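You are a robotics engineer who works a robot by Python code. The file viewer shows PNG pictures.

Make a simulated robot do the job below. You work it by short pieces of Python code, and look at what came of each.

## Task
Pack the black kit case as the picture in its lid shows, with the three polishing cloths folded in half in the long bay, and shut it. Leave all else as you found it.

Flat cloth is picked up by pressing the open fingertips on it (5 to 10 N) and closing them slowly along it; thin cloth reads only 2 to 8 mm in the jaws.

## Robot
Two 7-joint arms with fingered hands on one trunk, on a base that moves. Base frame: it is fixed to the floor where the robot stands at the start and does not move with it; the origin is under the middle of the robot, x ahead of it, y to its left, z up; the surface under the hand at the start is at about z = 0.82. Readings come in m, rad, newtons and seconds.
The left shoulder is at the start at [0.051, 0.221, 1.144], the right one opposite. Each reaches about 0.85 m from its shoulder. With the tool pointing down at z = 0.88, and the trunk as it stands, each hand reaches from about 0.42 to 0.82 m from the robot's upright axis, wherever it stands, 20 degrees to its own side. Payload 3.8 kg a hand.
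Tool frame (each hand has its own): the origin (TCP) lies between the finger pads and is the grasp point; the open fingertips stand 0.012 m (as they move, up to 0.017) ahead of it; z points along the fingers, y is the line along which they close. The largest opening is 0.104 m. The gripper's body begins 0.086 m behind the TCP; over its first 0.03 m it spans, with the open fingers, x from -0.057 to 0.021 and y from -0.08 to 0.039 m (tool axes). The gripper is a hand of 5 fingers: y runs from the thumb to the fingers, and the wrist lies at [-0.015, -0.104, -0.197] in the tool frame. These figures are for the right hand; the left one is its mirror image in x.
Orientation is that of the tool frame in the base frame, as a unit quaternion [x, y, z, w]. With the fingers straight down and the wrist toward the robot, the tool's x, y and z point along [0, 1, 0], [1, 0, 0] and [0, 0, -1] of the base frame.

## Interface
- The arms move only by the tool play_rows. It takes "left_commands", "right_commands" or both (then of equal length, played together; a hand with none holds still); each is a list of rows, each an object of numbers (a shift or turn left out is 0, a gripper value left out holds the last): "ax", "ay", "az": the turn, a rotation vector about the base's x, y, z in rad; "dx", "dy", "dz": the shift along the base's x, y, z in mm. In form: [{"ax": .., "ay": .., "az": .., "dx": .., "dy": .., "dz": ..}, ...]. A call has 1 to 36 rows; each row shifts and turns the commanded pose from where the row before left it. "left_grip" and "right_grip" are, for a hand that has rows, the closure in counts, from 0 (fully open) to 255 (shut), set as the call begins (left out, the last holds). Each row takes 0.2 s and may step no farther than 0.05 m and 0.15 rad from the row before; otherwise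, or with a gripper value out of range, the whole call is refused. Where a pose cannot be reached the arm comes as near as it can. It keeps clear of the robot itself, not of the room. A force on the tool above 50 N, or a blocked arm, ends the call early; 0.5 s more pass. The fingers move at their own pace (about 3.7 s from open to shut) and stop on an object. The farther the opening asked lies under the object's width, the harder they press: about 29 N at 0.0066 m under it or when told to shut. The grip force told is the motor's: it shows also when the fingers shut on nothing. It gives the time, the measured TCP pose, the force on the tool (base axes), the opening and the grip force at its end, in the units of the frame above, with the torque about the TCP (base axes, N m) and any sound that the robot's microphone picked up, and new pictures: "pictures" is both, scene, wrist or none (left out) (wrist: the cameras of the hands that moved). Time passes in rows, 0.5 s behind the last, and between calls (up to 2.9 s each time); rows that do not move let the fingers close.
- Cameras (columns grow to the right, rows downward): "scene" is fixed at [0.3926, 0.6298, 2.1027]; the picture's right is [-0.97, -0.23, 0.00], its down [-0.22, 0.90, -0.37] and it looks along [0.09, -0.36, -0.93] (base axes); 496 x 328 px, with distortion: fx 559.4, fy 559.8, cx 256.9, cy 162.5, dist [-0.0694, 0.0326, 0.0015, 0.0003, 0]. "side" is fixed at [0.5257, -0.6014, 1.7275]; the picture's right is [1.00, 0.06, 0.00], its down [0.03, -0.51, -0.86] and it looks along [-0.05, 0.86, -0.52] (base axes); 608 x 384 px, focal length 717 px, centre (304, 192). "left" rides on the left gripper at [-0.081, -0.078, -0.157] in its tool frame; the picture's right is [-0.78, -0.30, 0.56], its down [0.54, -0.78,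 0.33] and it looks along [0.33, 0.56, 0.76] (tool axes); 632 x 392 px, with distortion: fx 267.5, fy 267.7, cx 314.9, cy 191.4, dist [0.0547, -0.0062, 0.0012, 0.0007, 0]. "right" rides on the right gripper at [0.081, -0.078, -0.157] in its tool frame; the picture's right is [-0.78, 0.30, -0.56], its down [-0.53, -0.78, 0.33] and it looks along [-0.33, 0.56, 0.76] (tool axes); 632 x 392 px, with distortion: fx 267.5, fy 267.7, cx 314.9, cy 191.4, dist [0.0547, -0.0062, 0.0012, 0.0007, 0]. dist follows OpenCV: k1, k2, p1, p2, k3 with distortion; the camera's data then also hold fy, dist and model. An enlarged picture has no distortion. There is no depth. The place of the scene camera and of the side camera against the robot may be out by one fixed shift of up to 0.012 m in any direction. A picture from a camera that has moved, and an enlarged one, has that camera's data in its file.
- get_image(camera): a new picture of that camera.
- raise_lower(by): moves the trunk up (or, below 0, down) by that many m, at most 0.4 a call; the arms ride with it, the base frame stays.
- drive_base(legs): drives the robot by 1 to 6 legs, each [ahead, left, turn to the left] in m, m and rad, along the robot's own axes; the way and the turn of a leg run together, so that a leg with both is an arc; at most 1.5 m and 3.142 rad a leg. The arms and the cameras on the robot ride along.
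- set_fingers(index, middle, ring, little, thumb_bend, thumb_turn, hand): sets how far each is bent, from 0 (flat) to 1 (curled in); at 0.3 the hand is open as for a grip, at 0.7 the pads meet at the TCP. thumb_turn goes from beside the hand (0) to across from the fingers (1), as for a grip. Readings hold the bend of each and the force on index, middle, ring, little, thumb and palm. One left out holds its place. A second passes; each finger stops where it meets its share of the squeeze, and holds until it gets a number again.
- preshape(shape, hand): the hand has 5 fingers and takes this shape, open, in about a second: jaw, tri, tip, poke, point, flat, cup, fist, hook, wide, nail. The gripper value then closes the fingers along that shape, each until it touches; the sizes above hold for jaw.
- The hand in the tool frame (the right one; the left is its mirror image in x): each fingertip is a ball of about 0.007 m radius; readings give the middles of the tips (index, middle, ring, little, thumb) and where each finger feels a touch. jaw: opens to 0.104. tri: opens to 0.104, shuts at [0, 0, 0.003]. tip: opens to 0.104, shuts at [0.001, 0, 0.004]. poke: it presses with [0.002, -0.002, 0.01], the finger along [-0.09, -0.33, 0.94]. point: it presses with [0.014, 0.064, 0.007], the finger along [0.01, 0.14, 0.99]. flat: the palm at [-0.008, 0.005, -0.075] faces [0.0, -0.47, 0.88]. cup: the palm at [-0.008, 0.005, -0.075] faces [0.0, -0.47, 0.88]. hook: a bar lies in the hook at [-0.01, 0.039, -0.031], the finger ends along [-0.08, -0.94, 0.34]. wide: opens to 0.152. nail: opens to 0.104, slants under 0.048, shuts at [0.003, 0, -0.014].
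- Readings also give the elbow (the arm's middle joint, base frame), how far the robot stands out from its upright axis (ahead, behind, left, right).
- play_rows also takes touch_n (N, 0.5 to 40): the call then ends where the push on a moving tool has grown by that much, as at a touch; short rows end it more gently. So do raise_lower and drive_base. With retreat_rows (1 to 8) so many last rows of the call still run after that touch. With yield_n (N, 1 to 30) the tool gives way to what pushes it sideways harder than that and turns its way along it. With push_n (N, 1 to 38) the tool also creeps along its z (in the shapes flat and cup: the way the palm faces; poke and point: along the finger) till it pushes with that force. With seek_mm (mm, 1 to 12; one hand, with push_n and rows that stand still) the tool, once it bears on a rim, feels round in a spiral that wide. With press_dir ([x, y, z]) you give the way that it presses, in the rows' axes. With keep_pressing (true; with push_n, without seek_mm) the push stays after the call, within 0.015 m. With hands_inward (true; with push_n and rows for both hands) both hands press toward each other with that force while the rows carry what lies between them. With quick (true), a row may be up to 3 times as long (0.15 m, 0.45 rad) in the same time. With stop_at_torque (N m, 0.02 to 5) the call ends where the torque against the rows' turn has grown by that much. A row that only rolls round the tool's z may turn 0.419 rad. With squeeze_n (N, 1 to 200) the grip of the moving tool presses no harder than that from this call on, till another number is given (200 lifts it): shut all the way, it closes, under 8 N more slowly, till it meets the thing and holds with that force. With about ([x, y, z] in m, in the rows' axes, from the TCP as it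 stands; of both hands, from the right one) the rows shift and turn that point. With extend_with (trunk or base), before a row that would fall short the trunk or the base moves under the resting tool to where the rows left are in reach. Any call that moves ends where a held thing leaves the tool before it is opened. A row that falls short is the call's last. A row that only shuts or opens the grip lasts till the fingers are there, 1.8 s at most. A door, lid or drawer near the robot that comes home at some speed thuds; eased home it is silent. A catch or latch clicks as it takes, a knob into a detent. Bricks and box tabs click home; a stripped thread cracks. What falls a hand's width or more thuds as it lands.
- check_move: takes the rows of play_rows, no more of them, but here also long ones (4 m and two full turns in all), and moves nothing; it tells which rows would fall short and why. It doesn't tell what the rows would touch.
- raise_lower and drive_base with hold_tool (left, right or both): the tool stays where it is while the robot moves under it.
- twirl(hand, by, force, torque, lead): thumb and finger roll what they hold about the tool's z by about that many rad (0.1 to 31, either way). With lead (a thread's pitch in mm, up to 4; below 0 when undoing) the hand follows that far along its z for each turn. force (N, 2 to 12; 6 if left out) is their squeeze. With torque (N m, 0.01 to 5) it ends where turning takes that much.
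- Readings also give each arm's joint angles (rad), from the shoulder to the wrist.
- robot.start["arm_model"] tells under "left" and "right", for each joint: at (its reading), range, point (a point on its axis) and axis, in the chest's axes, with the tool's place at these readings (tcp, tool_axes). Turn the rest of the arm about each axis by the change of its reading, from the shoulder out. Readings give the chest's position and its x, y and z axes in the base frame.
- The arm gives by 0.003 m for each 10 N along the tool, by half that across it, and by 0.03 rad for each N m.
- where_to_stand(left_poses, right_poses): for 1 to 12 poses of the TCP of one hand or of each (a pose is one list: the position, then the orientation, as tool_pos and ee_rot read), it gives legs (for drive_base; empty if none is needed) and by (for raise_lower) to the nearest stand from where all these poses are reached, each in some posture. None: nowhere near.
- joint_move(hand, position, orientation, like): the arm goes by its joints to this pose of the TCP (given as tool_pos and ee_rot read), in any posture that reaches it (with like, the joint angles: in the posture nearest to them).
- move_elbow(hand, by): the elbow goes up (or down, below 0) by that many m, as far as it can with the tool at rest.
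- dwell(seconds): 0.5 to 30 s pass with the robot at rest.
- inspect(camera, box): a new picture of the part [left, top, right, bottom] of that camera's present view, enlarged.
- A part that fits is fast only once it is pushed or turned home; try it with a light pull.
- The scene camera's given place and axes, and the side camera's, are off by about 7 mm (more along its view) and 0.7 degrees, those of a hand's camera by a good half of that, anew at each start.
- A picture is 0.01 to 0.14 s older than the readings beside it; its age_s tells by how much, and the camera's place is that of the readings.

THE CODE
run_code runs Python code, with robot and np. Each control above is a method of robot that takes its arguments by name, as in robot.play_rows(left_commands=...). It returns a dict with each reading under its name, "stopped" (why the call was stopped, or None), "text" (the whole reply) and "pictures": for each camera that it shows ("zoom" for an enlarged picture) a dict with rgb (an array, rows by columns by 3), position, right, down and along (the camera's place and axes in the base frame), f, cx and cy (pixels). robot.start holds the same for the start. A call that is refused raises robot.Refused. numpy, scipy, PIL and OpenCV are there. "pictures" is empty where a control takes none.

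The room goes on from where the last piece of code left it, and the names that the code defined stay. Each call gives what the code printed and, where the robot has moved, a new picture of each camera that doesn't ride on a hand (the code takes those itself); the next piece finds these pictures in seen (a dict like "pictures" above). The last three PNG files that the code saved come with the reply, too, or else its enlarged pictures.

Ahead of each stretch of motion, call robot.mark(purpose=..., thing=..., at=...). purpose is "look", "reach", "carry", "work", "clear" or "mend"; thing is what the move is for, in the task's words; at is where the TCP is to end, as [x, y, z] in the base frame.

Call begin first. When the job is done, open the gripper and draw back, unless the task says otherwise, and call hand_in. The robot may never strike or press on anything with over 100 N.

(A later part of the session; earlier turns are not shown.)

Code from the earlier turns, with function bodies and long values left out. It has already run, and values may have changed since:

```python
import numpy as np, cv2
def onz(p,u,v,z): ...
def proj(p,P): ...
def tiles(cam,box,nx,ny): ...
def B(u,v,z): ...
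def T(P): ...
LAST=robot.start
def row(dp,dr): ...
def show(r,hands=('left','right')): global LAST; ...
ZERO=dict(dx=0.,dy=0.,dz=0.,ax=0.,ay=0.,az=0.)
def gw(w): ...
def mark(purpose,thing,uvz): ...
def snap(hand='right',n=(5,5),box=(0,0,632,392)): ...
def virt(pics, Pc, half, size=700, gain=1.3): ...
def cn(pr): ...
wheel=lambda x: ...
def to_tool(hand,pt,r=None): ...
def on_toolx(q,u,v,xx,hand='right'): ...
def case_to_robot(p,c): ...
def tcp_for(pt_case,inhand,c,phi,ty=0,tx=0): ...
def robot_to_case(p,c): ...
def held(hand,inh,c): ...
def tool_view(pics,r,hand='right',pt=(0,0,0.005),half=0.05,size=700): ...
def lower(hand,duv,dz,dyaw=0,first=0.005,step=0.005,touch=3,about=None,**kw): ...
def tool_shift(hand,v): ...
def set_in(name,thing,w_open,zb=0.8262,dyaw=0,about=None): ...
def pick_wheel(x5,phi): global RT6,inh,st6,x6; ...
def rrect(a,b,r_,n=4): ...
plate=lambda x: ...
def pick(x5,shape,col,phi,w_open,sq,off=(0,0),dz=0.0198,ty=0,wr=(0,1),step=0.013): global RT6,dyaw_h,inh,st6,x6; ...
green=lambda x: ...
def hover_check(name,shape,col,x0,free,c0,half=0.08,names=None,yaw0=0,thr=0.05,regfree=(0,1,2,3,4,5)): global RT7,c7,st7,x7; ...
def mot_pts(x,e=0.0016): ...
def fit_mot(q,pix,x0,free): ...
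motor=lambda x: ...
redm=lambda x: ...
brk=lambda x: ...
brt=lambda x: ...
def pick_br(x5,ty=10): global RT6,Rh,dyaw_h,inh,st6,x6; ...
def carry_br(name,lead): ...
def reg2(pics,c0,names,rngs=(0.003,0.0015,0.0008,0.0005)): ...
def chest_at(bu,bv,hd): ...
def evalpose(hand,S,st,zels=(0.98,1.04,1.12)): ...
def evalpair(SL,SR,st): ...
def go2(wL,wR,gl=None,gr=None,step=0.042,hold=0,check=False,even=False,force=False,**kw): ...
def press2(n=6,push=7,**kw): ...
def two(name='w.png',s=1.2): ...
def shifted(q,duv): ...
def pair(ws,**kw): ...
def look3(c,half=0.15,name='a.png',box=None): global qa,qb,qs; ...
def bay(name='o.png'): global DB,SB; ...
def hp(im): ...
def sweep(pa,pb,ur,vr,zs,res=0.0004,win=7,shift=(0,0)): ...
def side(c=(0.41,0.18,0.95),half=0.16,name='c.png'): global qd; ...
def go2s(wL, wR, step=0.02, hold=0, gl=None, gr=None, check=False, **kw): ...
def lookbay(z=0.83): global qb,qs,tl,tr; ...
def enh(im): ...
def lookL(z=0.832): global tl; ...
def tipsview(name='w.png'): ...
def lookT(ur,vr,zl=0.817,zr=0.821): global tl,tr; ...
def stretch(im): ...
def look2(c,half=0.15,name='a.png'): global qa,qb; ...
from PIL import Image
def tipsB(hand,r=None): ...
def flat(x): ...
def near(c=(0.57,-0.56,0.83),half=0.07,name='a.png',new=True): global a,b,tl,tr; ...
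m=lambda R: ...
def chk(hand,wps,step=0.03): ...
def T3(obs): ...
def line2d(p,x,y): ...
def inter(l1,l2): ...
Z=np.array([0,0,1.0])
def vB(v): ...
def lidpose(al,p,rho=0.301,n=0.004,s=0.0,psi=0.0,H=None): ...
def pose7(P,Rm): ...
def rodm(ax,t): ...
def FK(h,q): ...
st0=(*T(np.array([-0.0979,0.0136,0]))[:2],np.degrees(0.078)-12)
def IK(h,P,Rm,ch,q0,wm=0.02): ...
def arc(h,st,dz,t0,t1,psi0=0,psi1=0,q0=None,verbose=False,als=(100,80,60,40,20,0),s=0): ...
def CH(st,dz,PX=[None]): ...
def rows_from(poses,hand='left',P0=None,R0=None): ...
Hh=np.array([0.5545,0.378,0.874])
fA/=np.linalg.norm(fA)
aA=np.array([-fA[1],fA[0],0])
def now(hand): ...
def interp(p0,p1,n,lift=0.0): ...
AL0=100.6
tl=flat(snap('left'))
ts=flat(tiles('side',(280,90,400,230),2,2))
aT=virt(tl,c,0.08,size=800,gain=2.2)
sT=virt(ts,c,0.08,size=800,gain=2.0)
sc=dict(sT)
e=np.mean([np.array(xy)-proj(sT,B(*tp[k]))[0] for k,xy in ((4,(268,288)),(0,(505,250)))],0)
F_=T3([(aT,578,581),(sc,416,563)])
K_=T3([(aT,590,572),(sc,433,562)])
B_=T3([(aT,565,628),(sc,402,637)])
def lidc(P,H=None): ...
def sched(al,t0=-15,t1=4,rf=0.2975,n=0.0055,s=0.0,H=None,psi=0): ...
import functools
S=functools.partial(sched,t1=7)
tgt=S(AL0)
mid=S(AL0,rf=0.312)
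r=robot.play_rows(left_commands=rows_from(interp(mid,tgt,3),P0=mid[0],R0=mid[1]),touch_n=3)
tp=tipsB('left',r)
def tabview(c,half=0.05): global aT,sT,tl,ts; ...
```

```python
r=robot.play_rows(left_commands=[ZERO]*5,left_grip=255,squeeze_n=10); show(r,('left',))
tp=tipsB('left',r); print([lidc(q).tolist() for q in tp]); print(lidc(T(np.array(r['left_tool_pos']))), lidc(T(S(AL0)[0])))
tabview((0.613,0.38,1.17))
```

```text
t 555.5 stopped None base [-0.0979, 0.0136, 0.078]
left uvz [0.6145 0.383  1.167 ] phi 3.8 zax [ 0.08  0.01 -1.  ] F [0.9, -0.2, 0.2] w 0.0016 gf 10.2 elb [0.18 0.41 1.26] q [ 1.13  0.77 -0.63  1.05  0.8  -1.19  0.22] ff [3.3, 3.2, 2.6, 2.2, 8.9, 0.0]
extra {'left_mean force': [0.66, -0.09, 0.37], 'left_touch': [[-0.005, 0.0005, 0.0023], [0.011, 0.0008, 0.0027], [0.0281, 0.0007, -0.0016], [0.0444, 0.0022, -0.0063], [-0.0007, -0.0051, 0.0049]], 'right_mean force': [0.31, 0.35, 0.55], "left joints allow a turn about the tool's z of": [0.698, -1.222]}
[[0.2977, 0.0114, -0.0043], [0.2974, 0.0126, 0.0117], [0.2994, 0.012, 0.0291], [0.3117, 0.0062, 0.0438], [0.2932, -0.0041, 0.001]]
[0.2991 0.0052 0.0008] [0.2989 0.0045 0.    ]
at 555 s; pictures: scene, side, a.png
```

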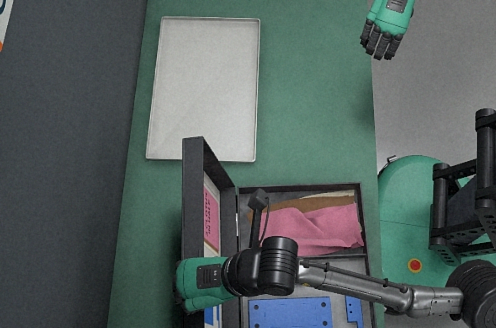

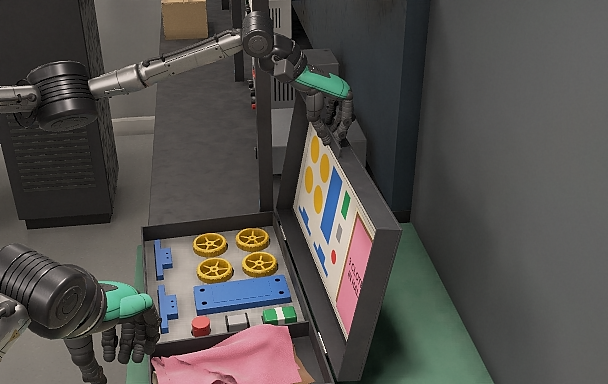

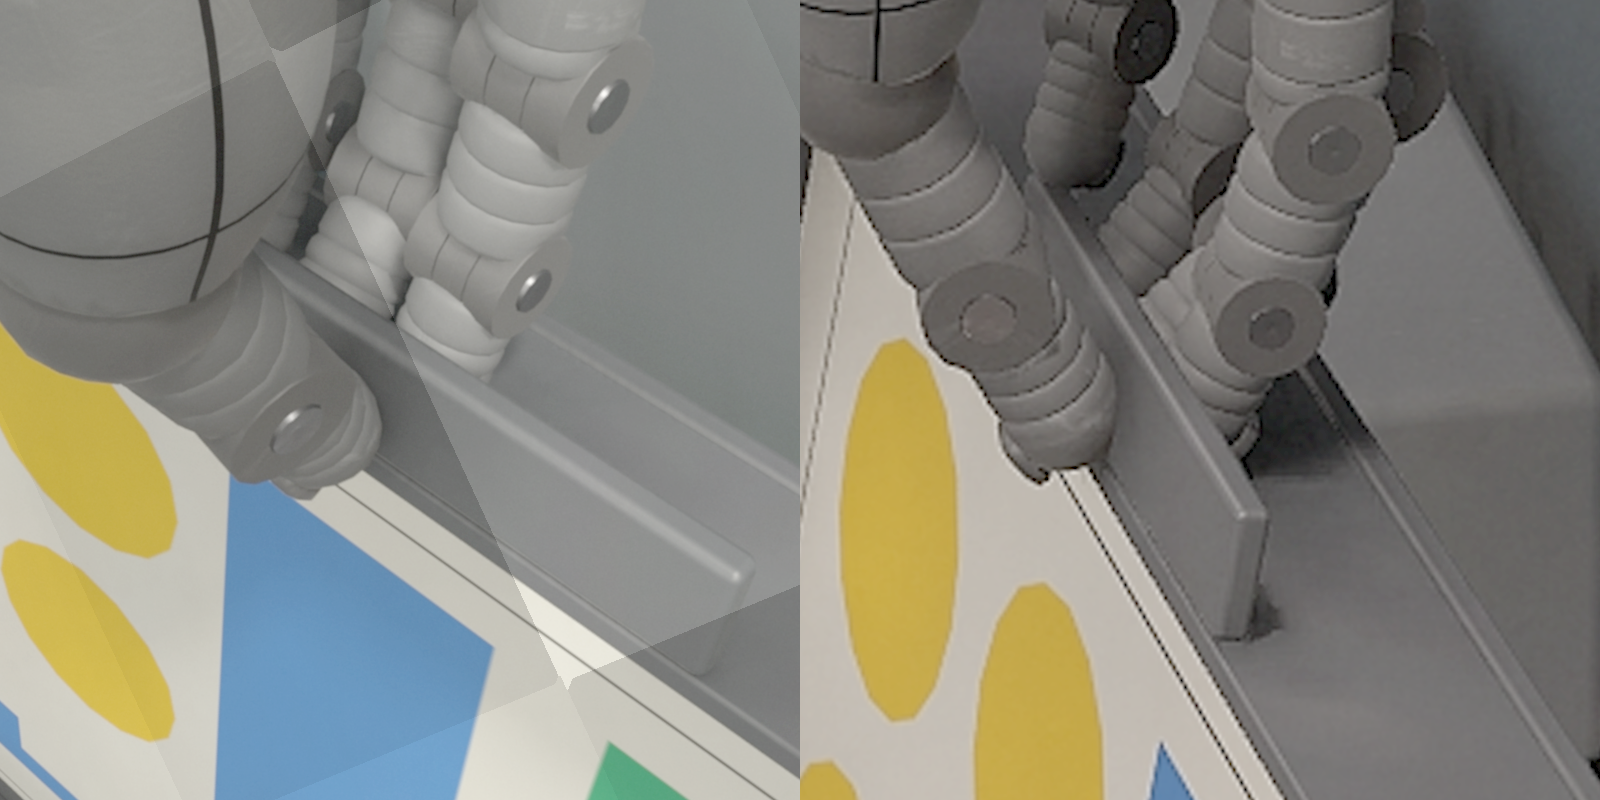

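```python
mark('work','lid of the kit case',tuple(T(S(0)[0])))
als=[100,98.6,96.5,94,91,88,85,82,79,76,73,70,67,64,61.5,60]
p0=S(AL0)
r=robot.play_rows(left_commands=rows_from([S(x) for x in als],P0=p0[0],R0=p0[1])); show(r,('left',))
def lidc2(P,al):
    d=np.array(P)-Hh; al=np.radians(al); er=-np.cos(al)*fA+np.sin(al)*Z; nn=np.sin(al)*fA+np.cos(al)*Z
    return np.round([d@er,d@nn,d@aA],4)
def rep(r,al):
    print([lidc2(q,al).tolist() for q in tipsB('left',r)]); F=T(np.array(r['left_contact_force']))-T(np.zeros(3)); print('F lid coords',lidc2(F+Hh,al))
rep(r,60)
seen['side']=robot.get_image(camera='side')['pictures']['side']
tabview(tuple(T(S(60)[0])))
```

```text
t 559.0 stopped None base [-0.0979, 0.0136, 0.078]
left uvz [0.4103 0.369  1.1357] phi 4.2 zax [ 0.59  0.04 -0.81] F [2.0, 1.8, -5.3] w 0.0008 gf 10.4 elb [-0.02  0.54  1.4 ] q [ 0.39  1.85 -0.86  2.31 -0.23 -0.77  2.02] ff [2.5, 2.9, 1.3, 0.0, 7.6, 0.0]
extra {'left_touch': [[-0.0062, 0.0004, 0.0028], [0.0106, -0.0005, 0.0029], [0.0266, 0.0014, 0.0003], None, [0.0, -0.0049, 0.0037]], "left joints allow a turn about the tool's z of": [5.236, -2.094]}
[[0.295, 0.0117, -0.0046], [0.296, 0.0126, 0.0121], [0.2992, 0.0117, 0.0278], [0.3119, 0.0078, 0.0428], [0.2946, -0.0045, 0.0013]]
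F lid coords [-5.7994 -0.5551  1.1784]
at 559 s; pictures: scene, side, a.png
```

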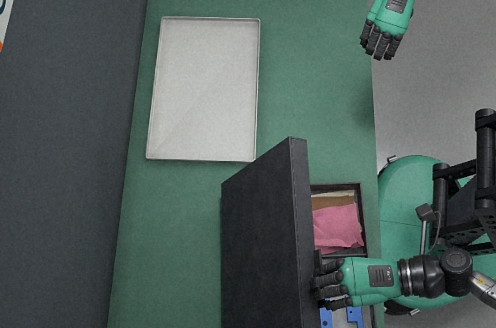

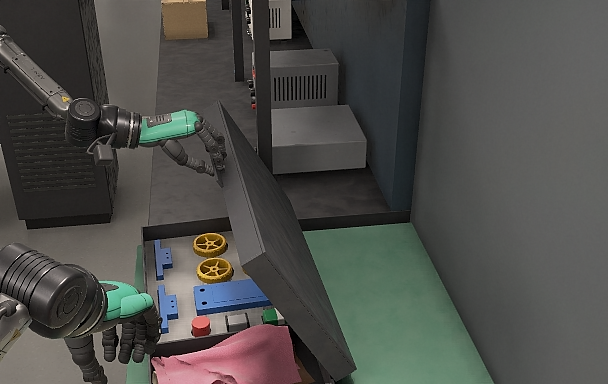

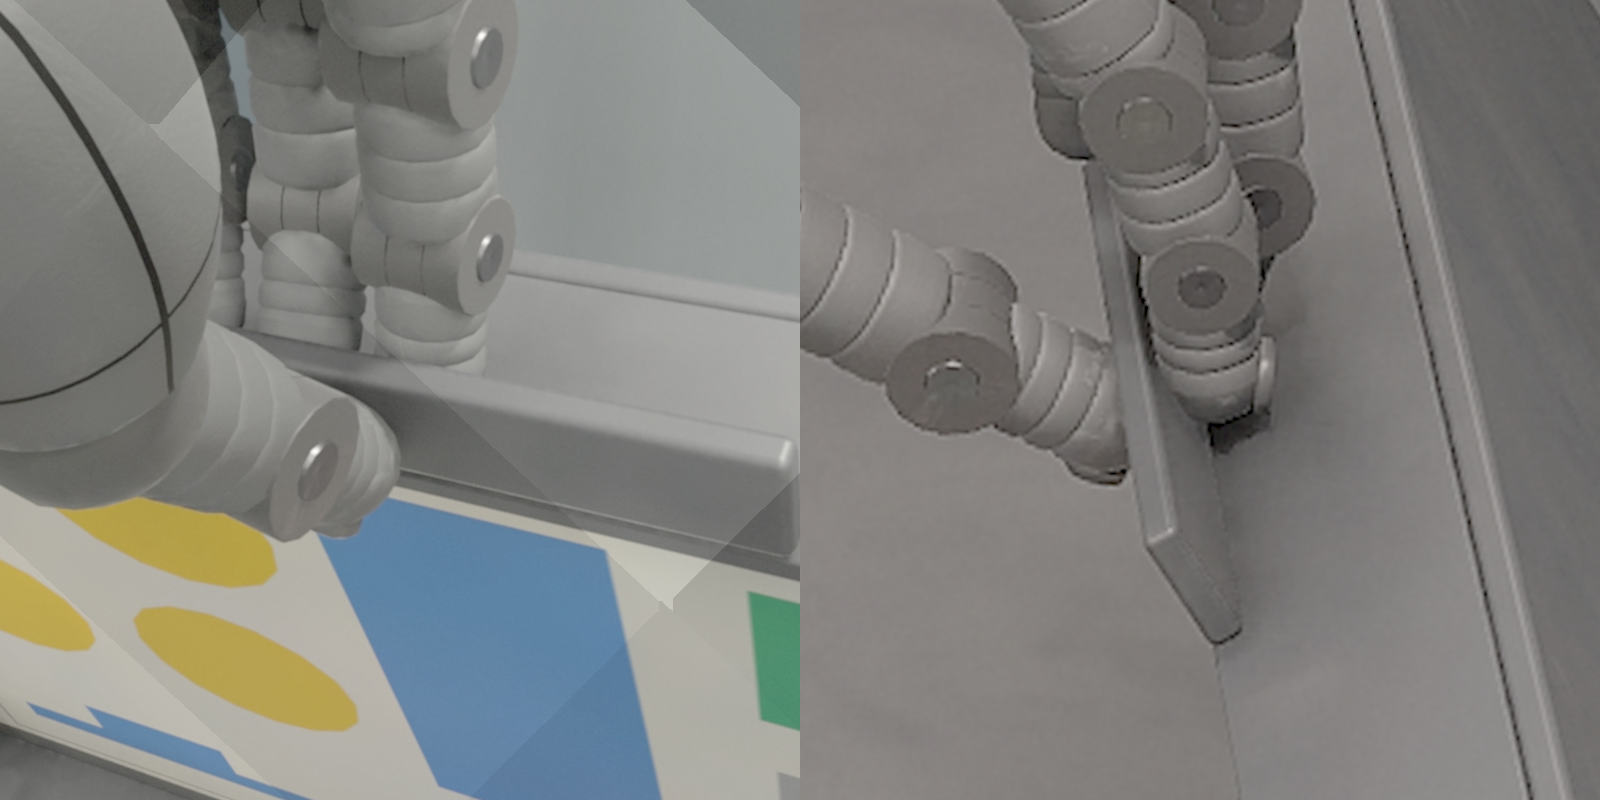

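```python
S2=lambda al: S(al,rf=0.2975-0.0036*(np.cos(np.radians(al))+0.184)/1.184)
als=[59,57,54.5,52,49,46,43,40,37,34,31,28,25,22,19,16.5,14.5,13,12]
p0=S(60)
rows=rows_from([S2(x) for x in als],P0=p0[0],R0=p0[1])
print(robot.check_move(left_commands=rows)['text'][:60])
r=robot.play_rows(left_commands=rows); show(r,('left',)); rep(r,12)
seen['side']=robot.get_image(camera='side')['pictures']['side']
tabview(tuple(T(S(12)[0])))
two('w.png')
```

```text
every row is in reach
left fingertips at the last pose, as n
t 563.2 stopped None base [-0.0979, 0.0136, 0.078]
left uvz [0.2609 0.3594 0.943 ] phi 3.7 zax [ 0.96  0.06 -0.27] F [-5.8, 3.4, -1.0] w 0.0012 gf 9.6 elb [-0.01  0.5   1.19] q [ 0.07  1.15 -1.41  1.66 -1.55 -1.77  2.58] ff [9.0, 2.5, 0.6, 0.0, 9.7, 0.0]
extra {'left_touch': [[-0.0094, 0.0041, 0.0087], [0.0114, -0.0004, 0.0026], [0.0277, 0.0002, 0.0005], None, [0.0008, -0.0057, 0.0031]], "left joints allow a turn about the tool's z of": [2.269, -0.698]}
[[0.299, 0.0115, -0.005], [0.2985, 0.0118, 0.0129], [0.3005, 0.0125, 0.0299], [0.3144, 0.0126, 0.044], [0.2997, -0.0048, 0.0034]]
F lid coords [ 4.3277 -1.9422  4.8681]
at 563 s; pictures: scene, side, a.png, w.png
```

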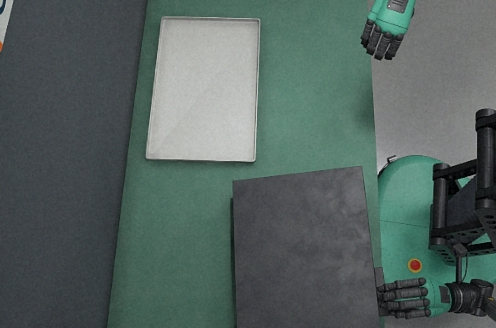

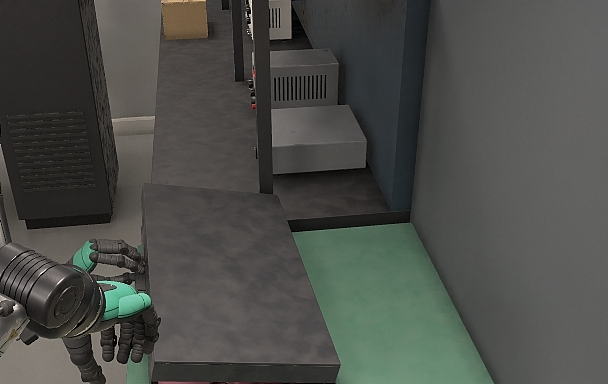

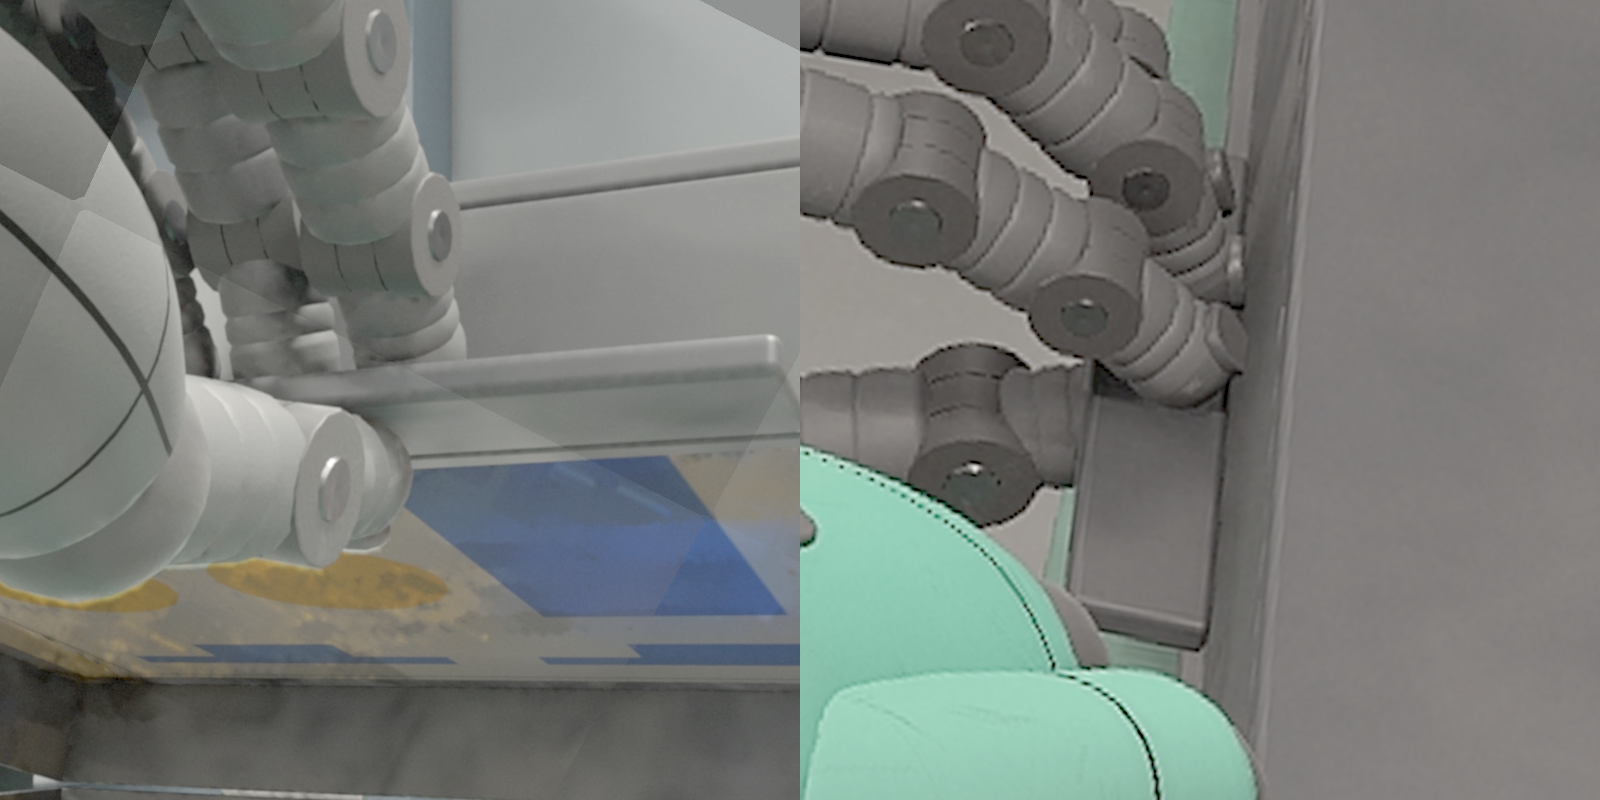

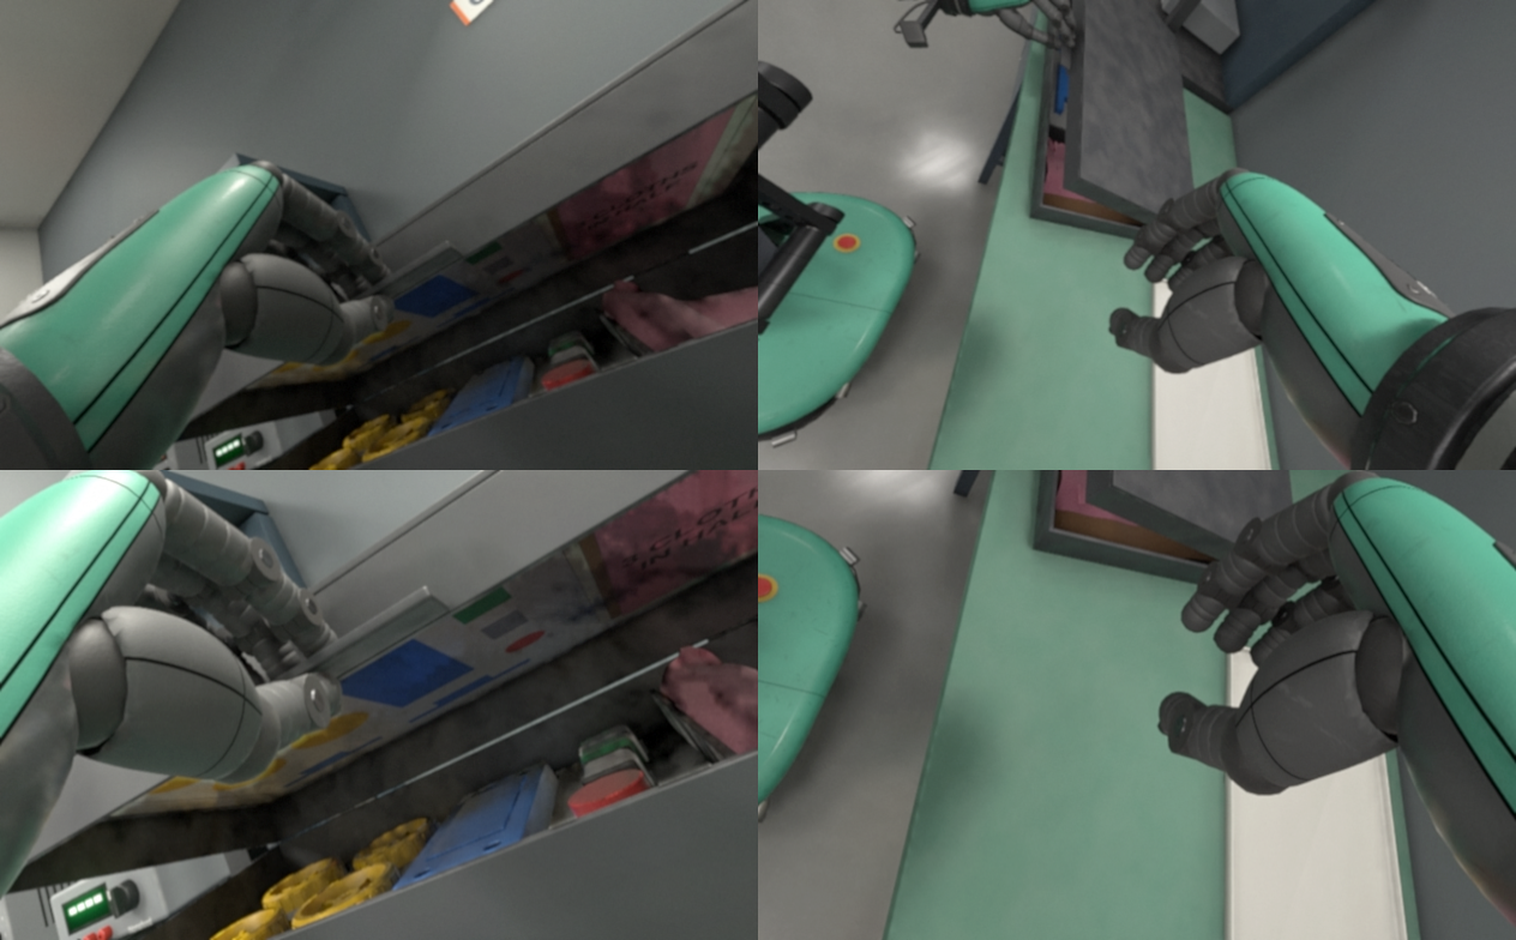

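```python
S3=lambda al: S(al,rf=0.2962,s=0.003)
p0=S2(12)
als=[11.5,10.3,8.7,7,5.4,4,3,2.4]
r=robot.play_rows(left_commands=rows_from([S3(x) for x in als],P0=p0[0],R0=p0[1])); show(r,('left',)); rep(r,2.4)
p0=S3(2.4)
r=robot.play_rows(left_commands=rows_from([S3(x) for x in (1.9,1.4,0.9,0.4,-0.1,-0.6,-1.1,-1.6)],P0=p0[0],R0=p0[1]),touch_n=5); show(r,('left',)); rep(r,0)
print([l for l in r['text'].split('\n') if 'sound' in l.lower() or 'click' in l.lower() or 'thud' in l.lower()])
seen['side']=robot.get_image(camera='side')['pictures']['side']
tabview(tuple(T(S(0)[0])))
two('w.png')
```

```text
t 565.2 stopped None base [-0.098, 0.0135, 0.078]
left uvz [0.2526 0.3595 0.8933] phi 3.6 zax [ 0.99  0.06 -0.15] F [-2.3, -0.4, -2.2] w 0.0002 gf 10.1 elb [-0.01  0.46  1.13] q [ 0.06  0.9  -1.4   1.27 -1.62 -1.89  2.72] ff [7.0, 4.5, 0.3, 0.0, 9.5, 0.1]
extra {'left_touch': [[-0.0079, 0.0032, 0.0091], [0.0103, -0.0002, 0.0056], [0.0282, -0.0011, 0.0014], None, [-0.0007, -0.0053, 0.003]], "left joints allow a turn about the tool's z of": [5.411, -0.349]}
[[0.2997, 0.0117, -0.0043], [0.2984, 0.0119, 0.0137], [0.3017, 0.0114, 0.0309], [0.3151, 0.0139, 0.0439], [0.3014, -0.0044, 0.0025]]
F lid coords [ 2.2269 -2.2953  0.25  ]
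t 566.6 stopped stopped in row 5 (left hand): the force on the tool changed by as much as was asked; the commanded pose now lies on the row's line, as far along as the tool got base [-0.0979, 0.0136, 0.078]
left uvz [0.2521 0.3594 0.8868] phi 3.8 zax [ 0.99  0.06 -0.12] F [-1.3, -0.5, -0.3] w 0.0002 gf 9.6 elb [-0.02  0.45  1.12] q [ 0.    0.83 -1.29  1.18 -1.69 -1.88  2.76] ff [6.1, 6.2, 1.3, 0.0, 9.0, 0.0]
extra {'left_touch': [[-0.0086, 0.0027, 0.0073], [0.0104, 0.0011, 0.0061], [0.0278, 0.0003, 0.0014], None, [-0.0004, -0.0044, 0.0028]], "left joints allow a turn about the tool's z of": [5.585, -0.349], 'stopped in row 5 (left hand)': "the force on the tool changed by as much as was asked; the commanded pose now lies on the row's line, as far along as the tool got"}
[[0.299, 0.0175, -0.0032], [0.2983, 0.0173, 0.0139], [0.3011, 0.0191, 0.0304], [0.3149, 0.0202, 0.0439], [0.3015, 0.0021, 0.0018]]
F lid coords [ 1.3875 -0.3    -0.122 ]
[]
at 567 s; pictures: scene, side, a.png, w.png
```

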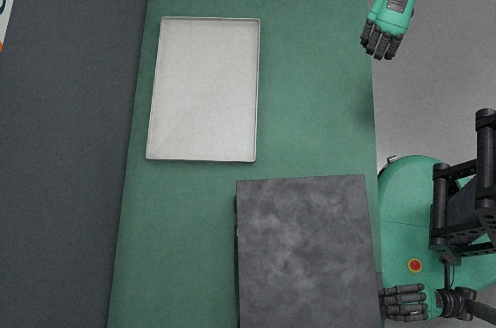

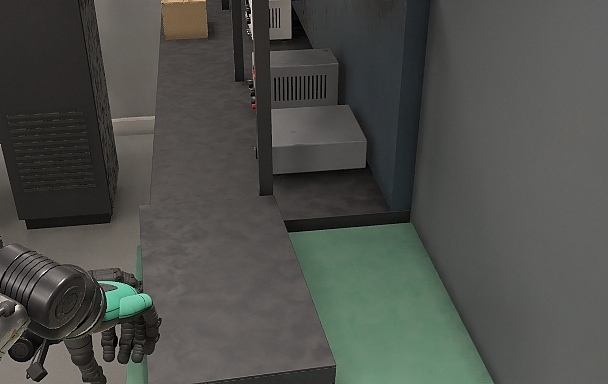

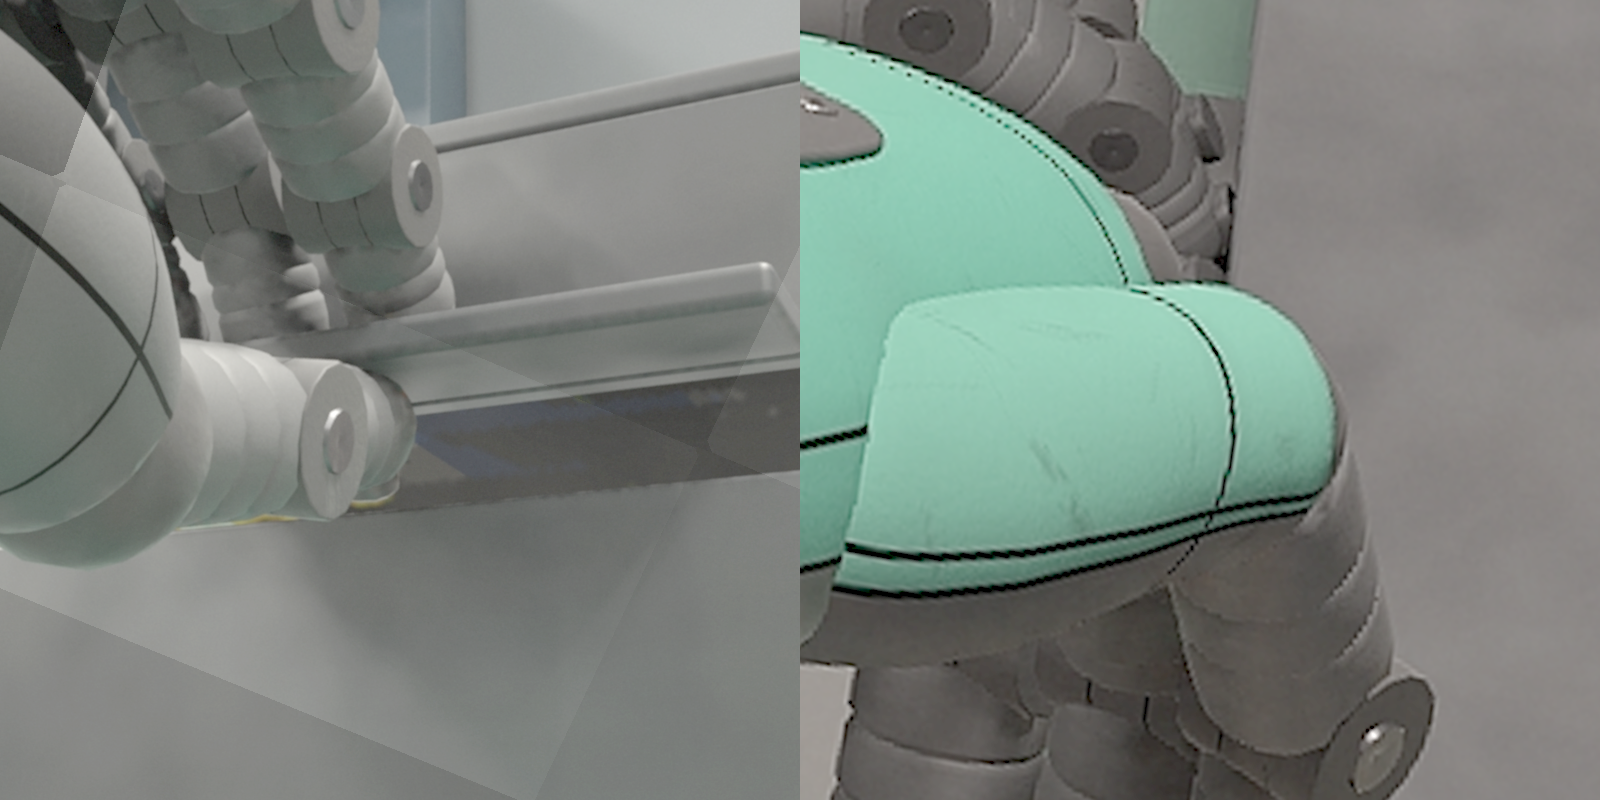

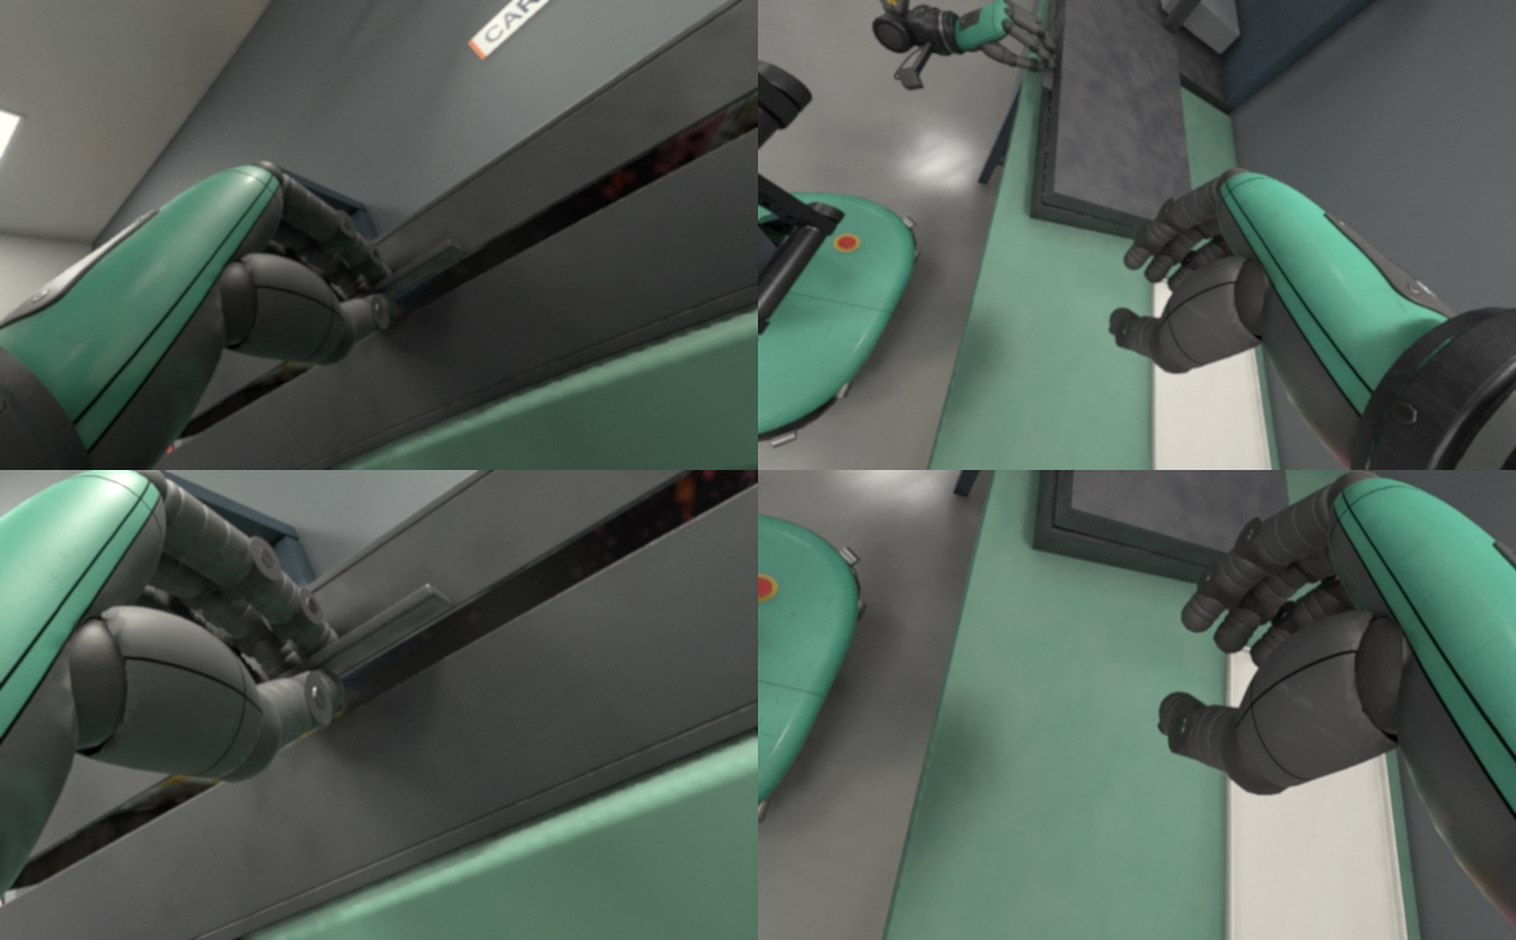

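```python
tl=flat(snap('left')); tr=flat(snap('right'))
aT=virt(tl,B(0.258,0.357,0.873),0.025,size=800,gain=2.5)
aR=virt(tr,B(0.26,0.35,0.875),0.05,size=800,gain=2.5)
Image.fromarray(np.hstack([aT['rgb'],aR['rgb']]).astype(np.uint8)).save('a.png')
aR2=virt(tr,B(0.38,0.10,0.87),0.15,size=1000,gain=2.5)
Image.fromarray(aR2['rgb'].astype(np.uint8)).save('b.png')
```

```text
at 567 s; pictures: a.png, b.png
```

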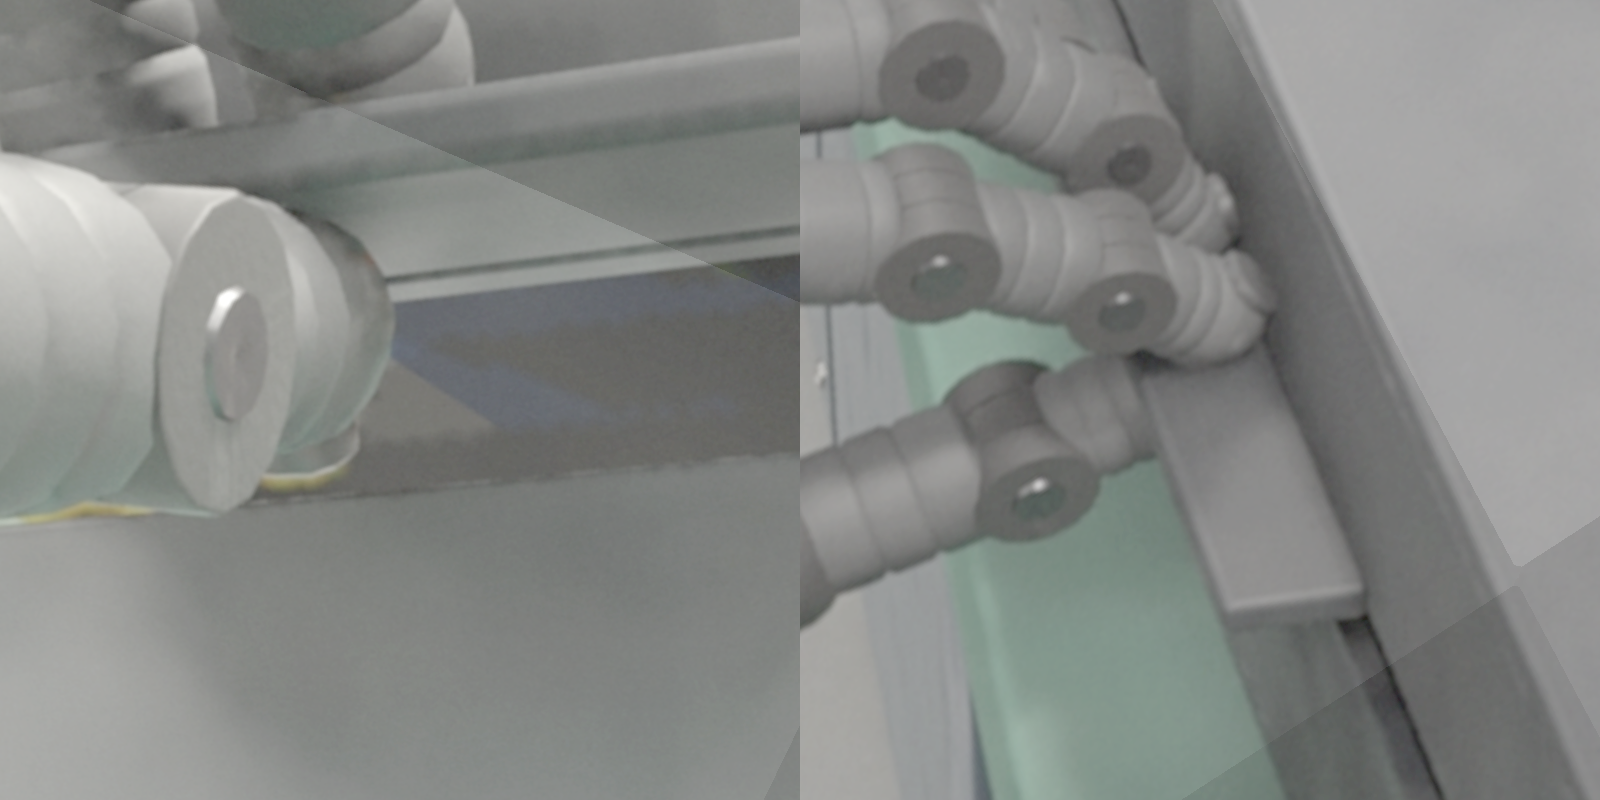

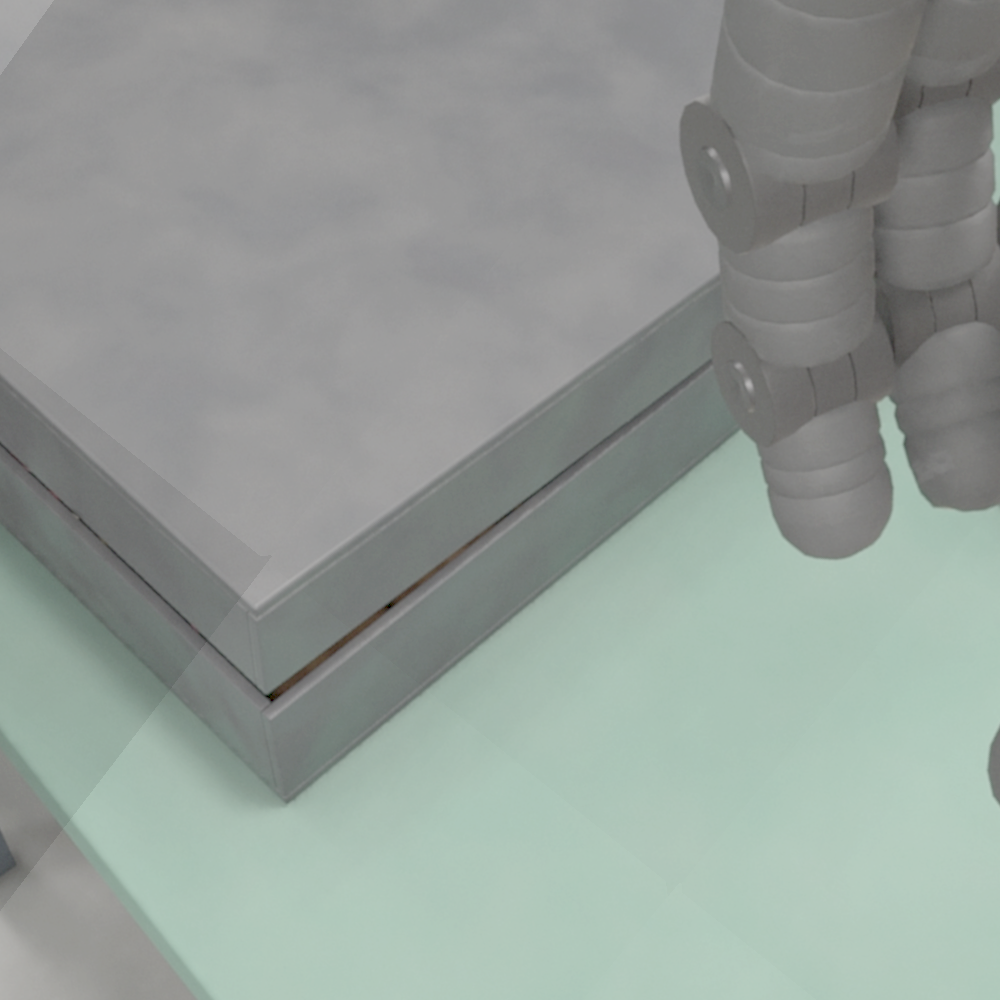

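```python
r=robot.play_rows(left_commands=[row(np.array([0,0,-0.002]),np.zeros(3))]*9,touch_n=20,squeeze_n=25); show(r,('left',)); rep(r,0)
print([l for l in r['text'].split('\n') if 'sound' in l.lower() or 'click' in l.lower() or 'thud' in l.lower()])
def gapview():
    global tl,tr,aT,aR2
    tl=flat(snap('left')); tr=flat(snap('right'))
    aT=virt(tl,B(0.262,0.34,0.873),0.04,size=800,gain=2.5); aR2=virt(tr,B(0.33,0.10,0.87),0.09,size=800,gain=2.5)
    Image.fromarray(np.hstack([aT['rgb'],aR2['rgb']]).astype(np.uint8)).save('a.png')
gapview()
```

```text
t 569.0 stopped None base [-0.098, 0.0135, 0.078]
left uvz [0.2514 0.3601 0.8725] phi 2.1 zax [ 0.99  0.06 -0.11] F [-4.3, -0.3, 11.4] w 0.0 gf 24.5 elb [-0.02  0.43  1.1 ] q [ 0.01  0.76 -1.29  1.06 -1.69 -1.89  2.81] ff [21.7, 12.5, 4.9, 0.0, 19.9, 0.0]
extra {'left_touch': [[-0.0068, 0.004, 0.0066], [0.0099, 0.0021, 0.0052], [0.0286, 0.0023, 0.0022], None, [-0.0007, -0.0024, 0.0019]], "left joints allow a turn about the tool's z of": [5.585, -0.175], 'heard': 'click'}
[[0.2991, 0.0042, -0.0026], [0.2995, 0.0045, 0.0139], [0.3021, 0.0045, 0.0311], [0.3158, 0.0059, 0.0445], [0.3013, -0.0094, 0.0019]]
F lid coords [ 4.2159 11.4     0.8979]
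['heard: click']
at 569 s; pictures: scene, side, a.png
```

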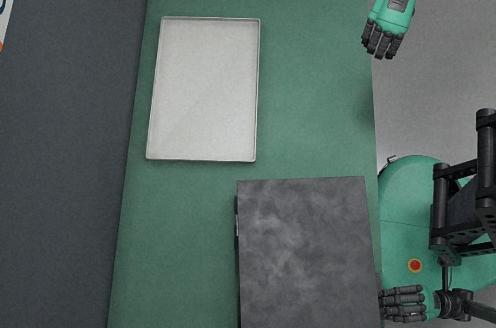

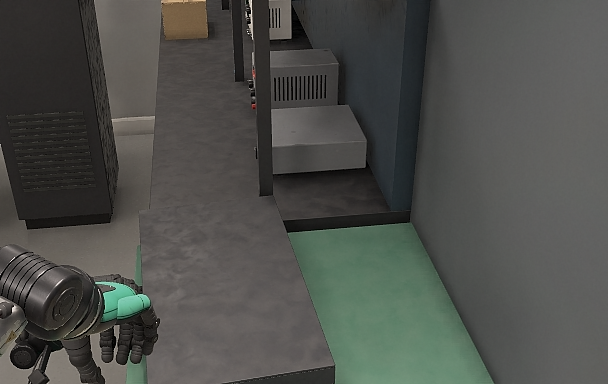

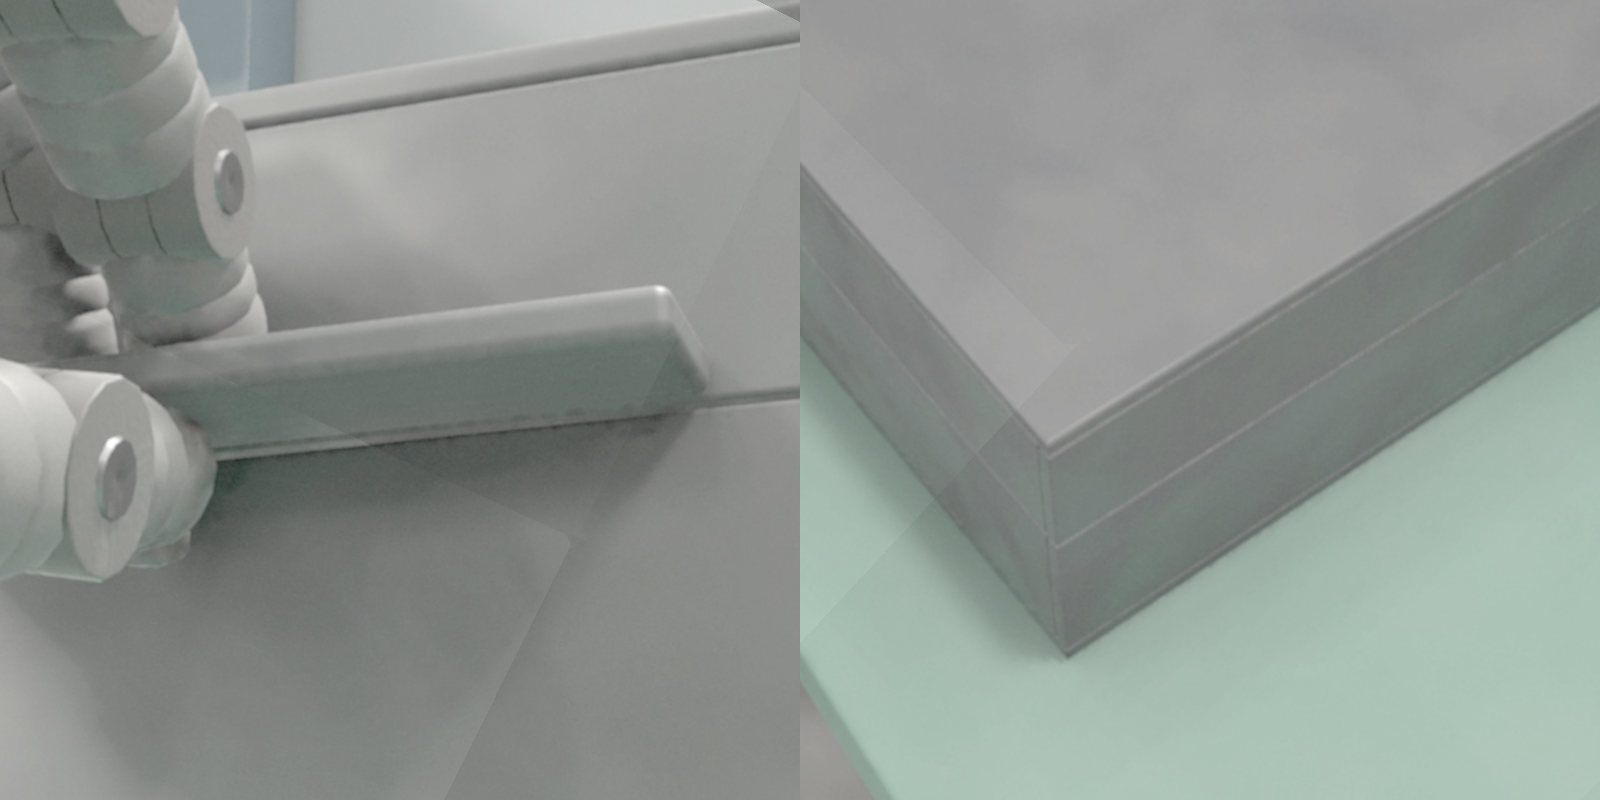

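```python
mark('clear','lid of the kit case',(0.17,0.40,1.02))
P0,R0=now('left')
def upose(u,v,z,p):
    return (B(u,v,z),lidpose(0,p)[1])
back=[upose(0.240,0.359,0.876,7),upose(0.222,0.359,0.879,9),upose(0.205,0.362,0.890,13),upose(0.192,0.370,0.915,19),upose(0.183,0.380,0.95,26),upose(0.176,0.392,0.985,32),upose(0.171,0.399,1.01,36),upose(0.17,0.40,1.02,38)]
p_start=(P0+np.array([0,0,0.003]),R0)
rows=rows_from(back,P0=p_start[0],R0=p_start[1])
print(robot.check_move(left_commands=rows)['text'][:300])
r=robot.play_rows(left_commands=[row(np.array([0,0,0.0015]),np.zeros(3))]*2+[ZERO]*2,left_grip=gw(0.026)); show(r,('left',))
print([l for l in r['text'].split('\n') if 'heard' in l.lower()])
gapview()
```

```text
every row is in reach
left fingertips at the last pose, as now bent (base frame): [[0.094, 0.424, 1.014], [0.089, 0.44, 1.014], [0.082, 0.457, 1.016], [0.068, 0.467, 1.025], [0.083, 0.426, 1.004]]
t 570.2 stopped None base [-0.098, 0.0136, 0.078]
left uvz [0.2507 0.3609 0.8705] phi 4.6 zax [ 0.99  0.06 -0.12] F [-4.3, -1.6, -1.7] w 0.028 gf 0.1 elb [-0.02  0.43  1.11] q [ 0.01  0.77 -1.29  1.07 -1.68 -1.88  2.81] ff [4.5, 0.6, 0.1, 0.0, 0.0, 0.0]
extra {'left_mean force': [-3.76, -2.2, 0.02], 'left_touch': [[-0.0105, 0.0211, 0.0113], [0.0064, 0.0206, 0.0109], None, None, None], 'right_mean force': [0.49, -0.07, 0.27], "left joints allow a turn about the tool's z of": [5.585, -0.175]}
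[]
at 570 s; pictures: scene, side, a.png
```

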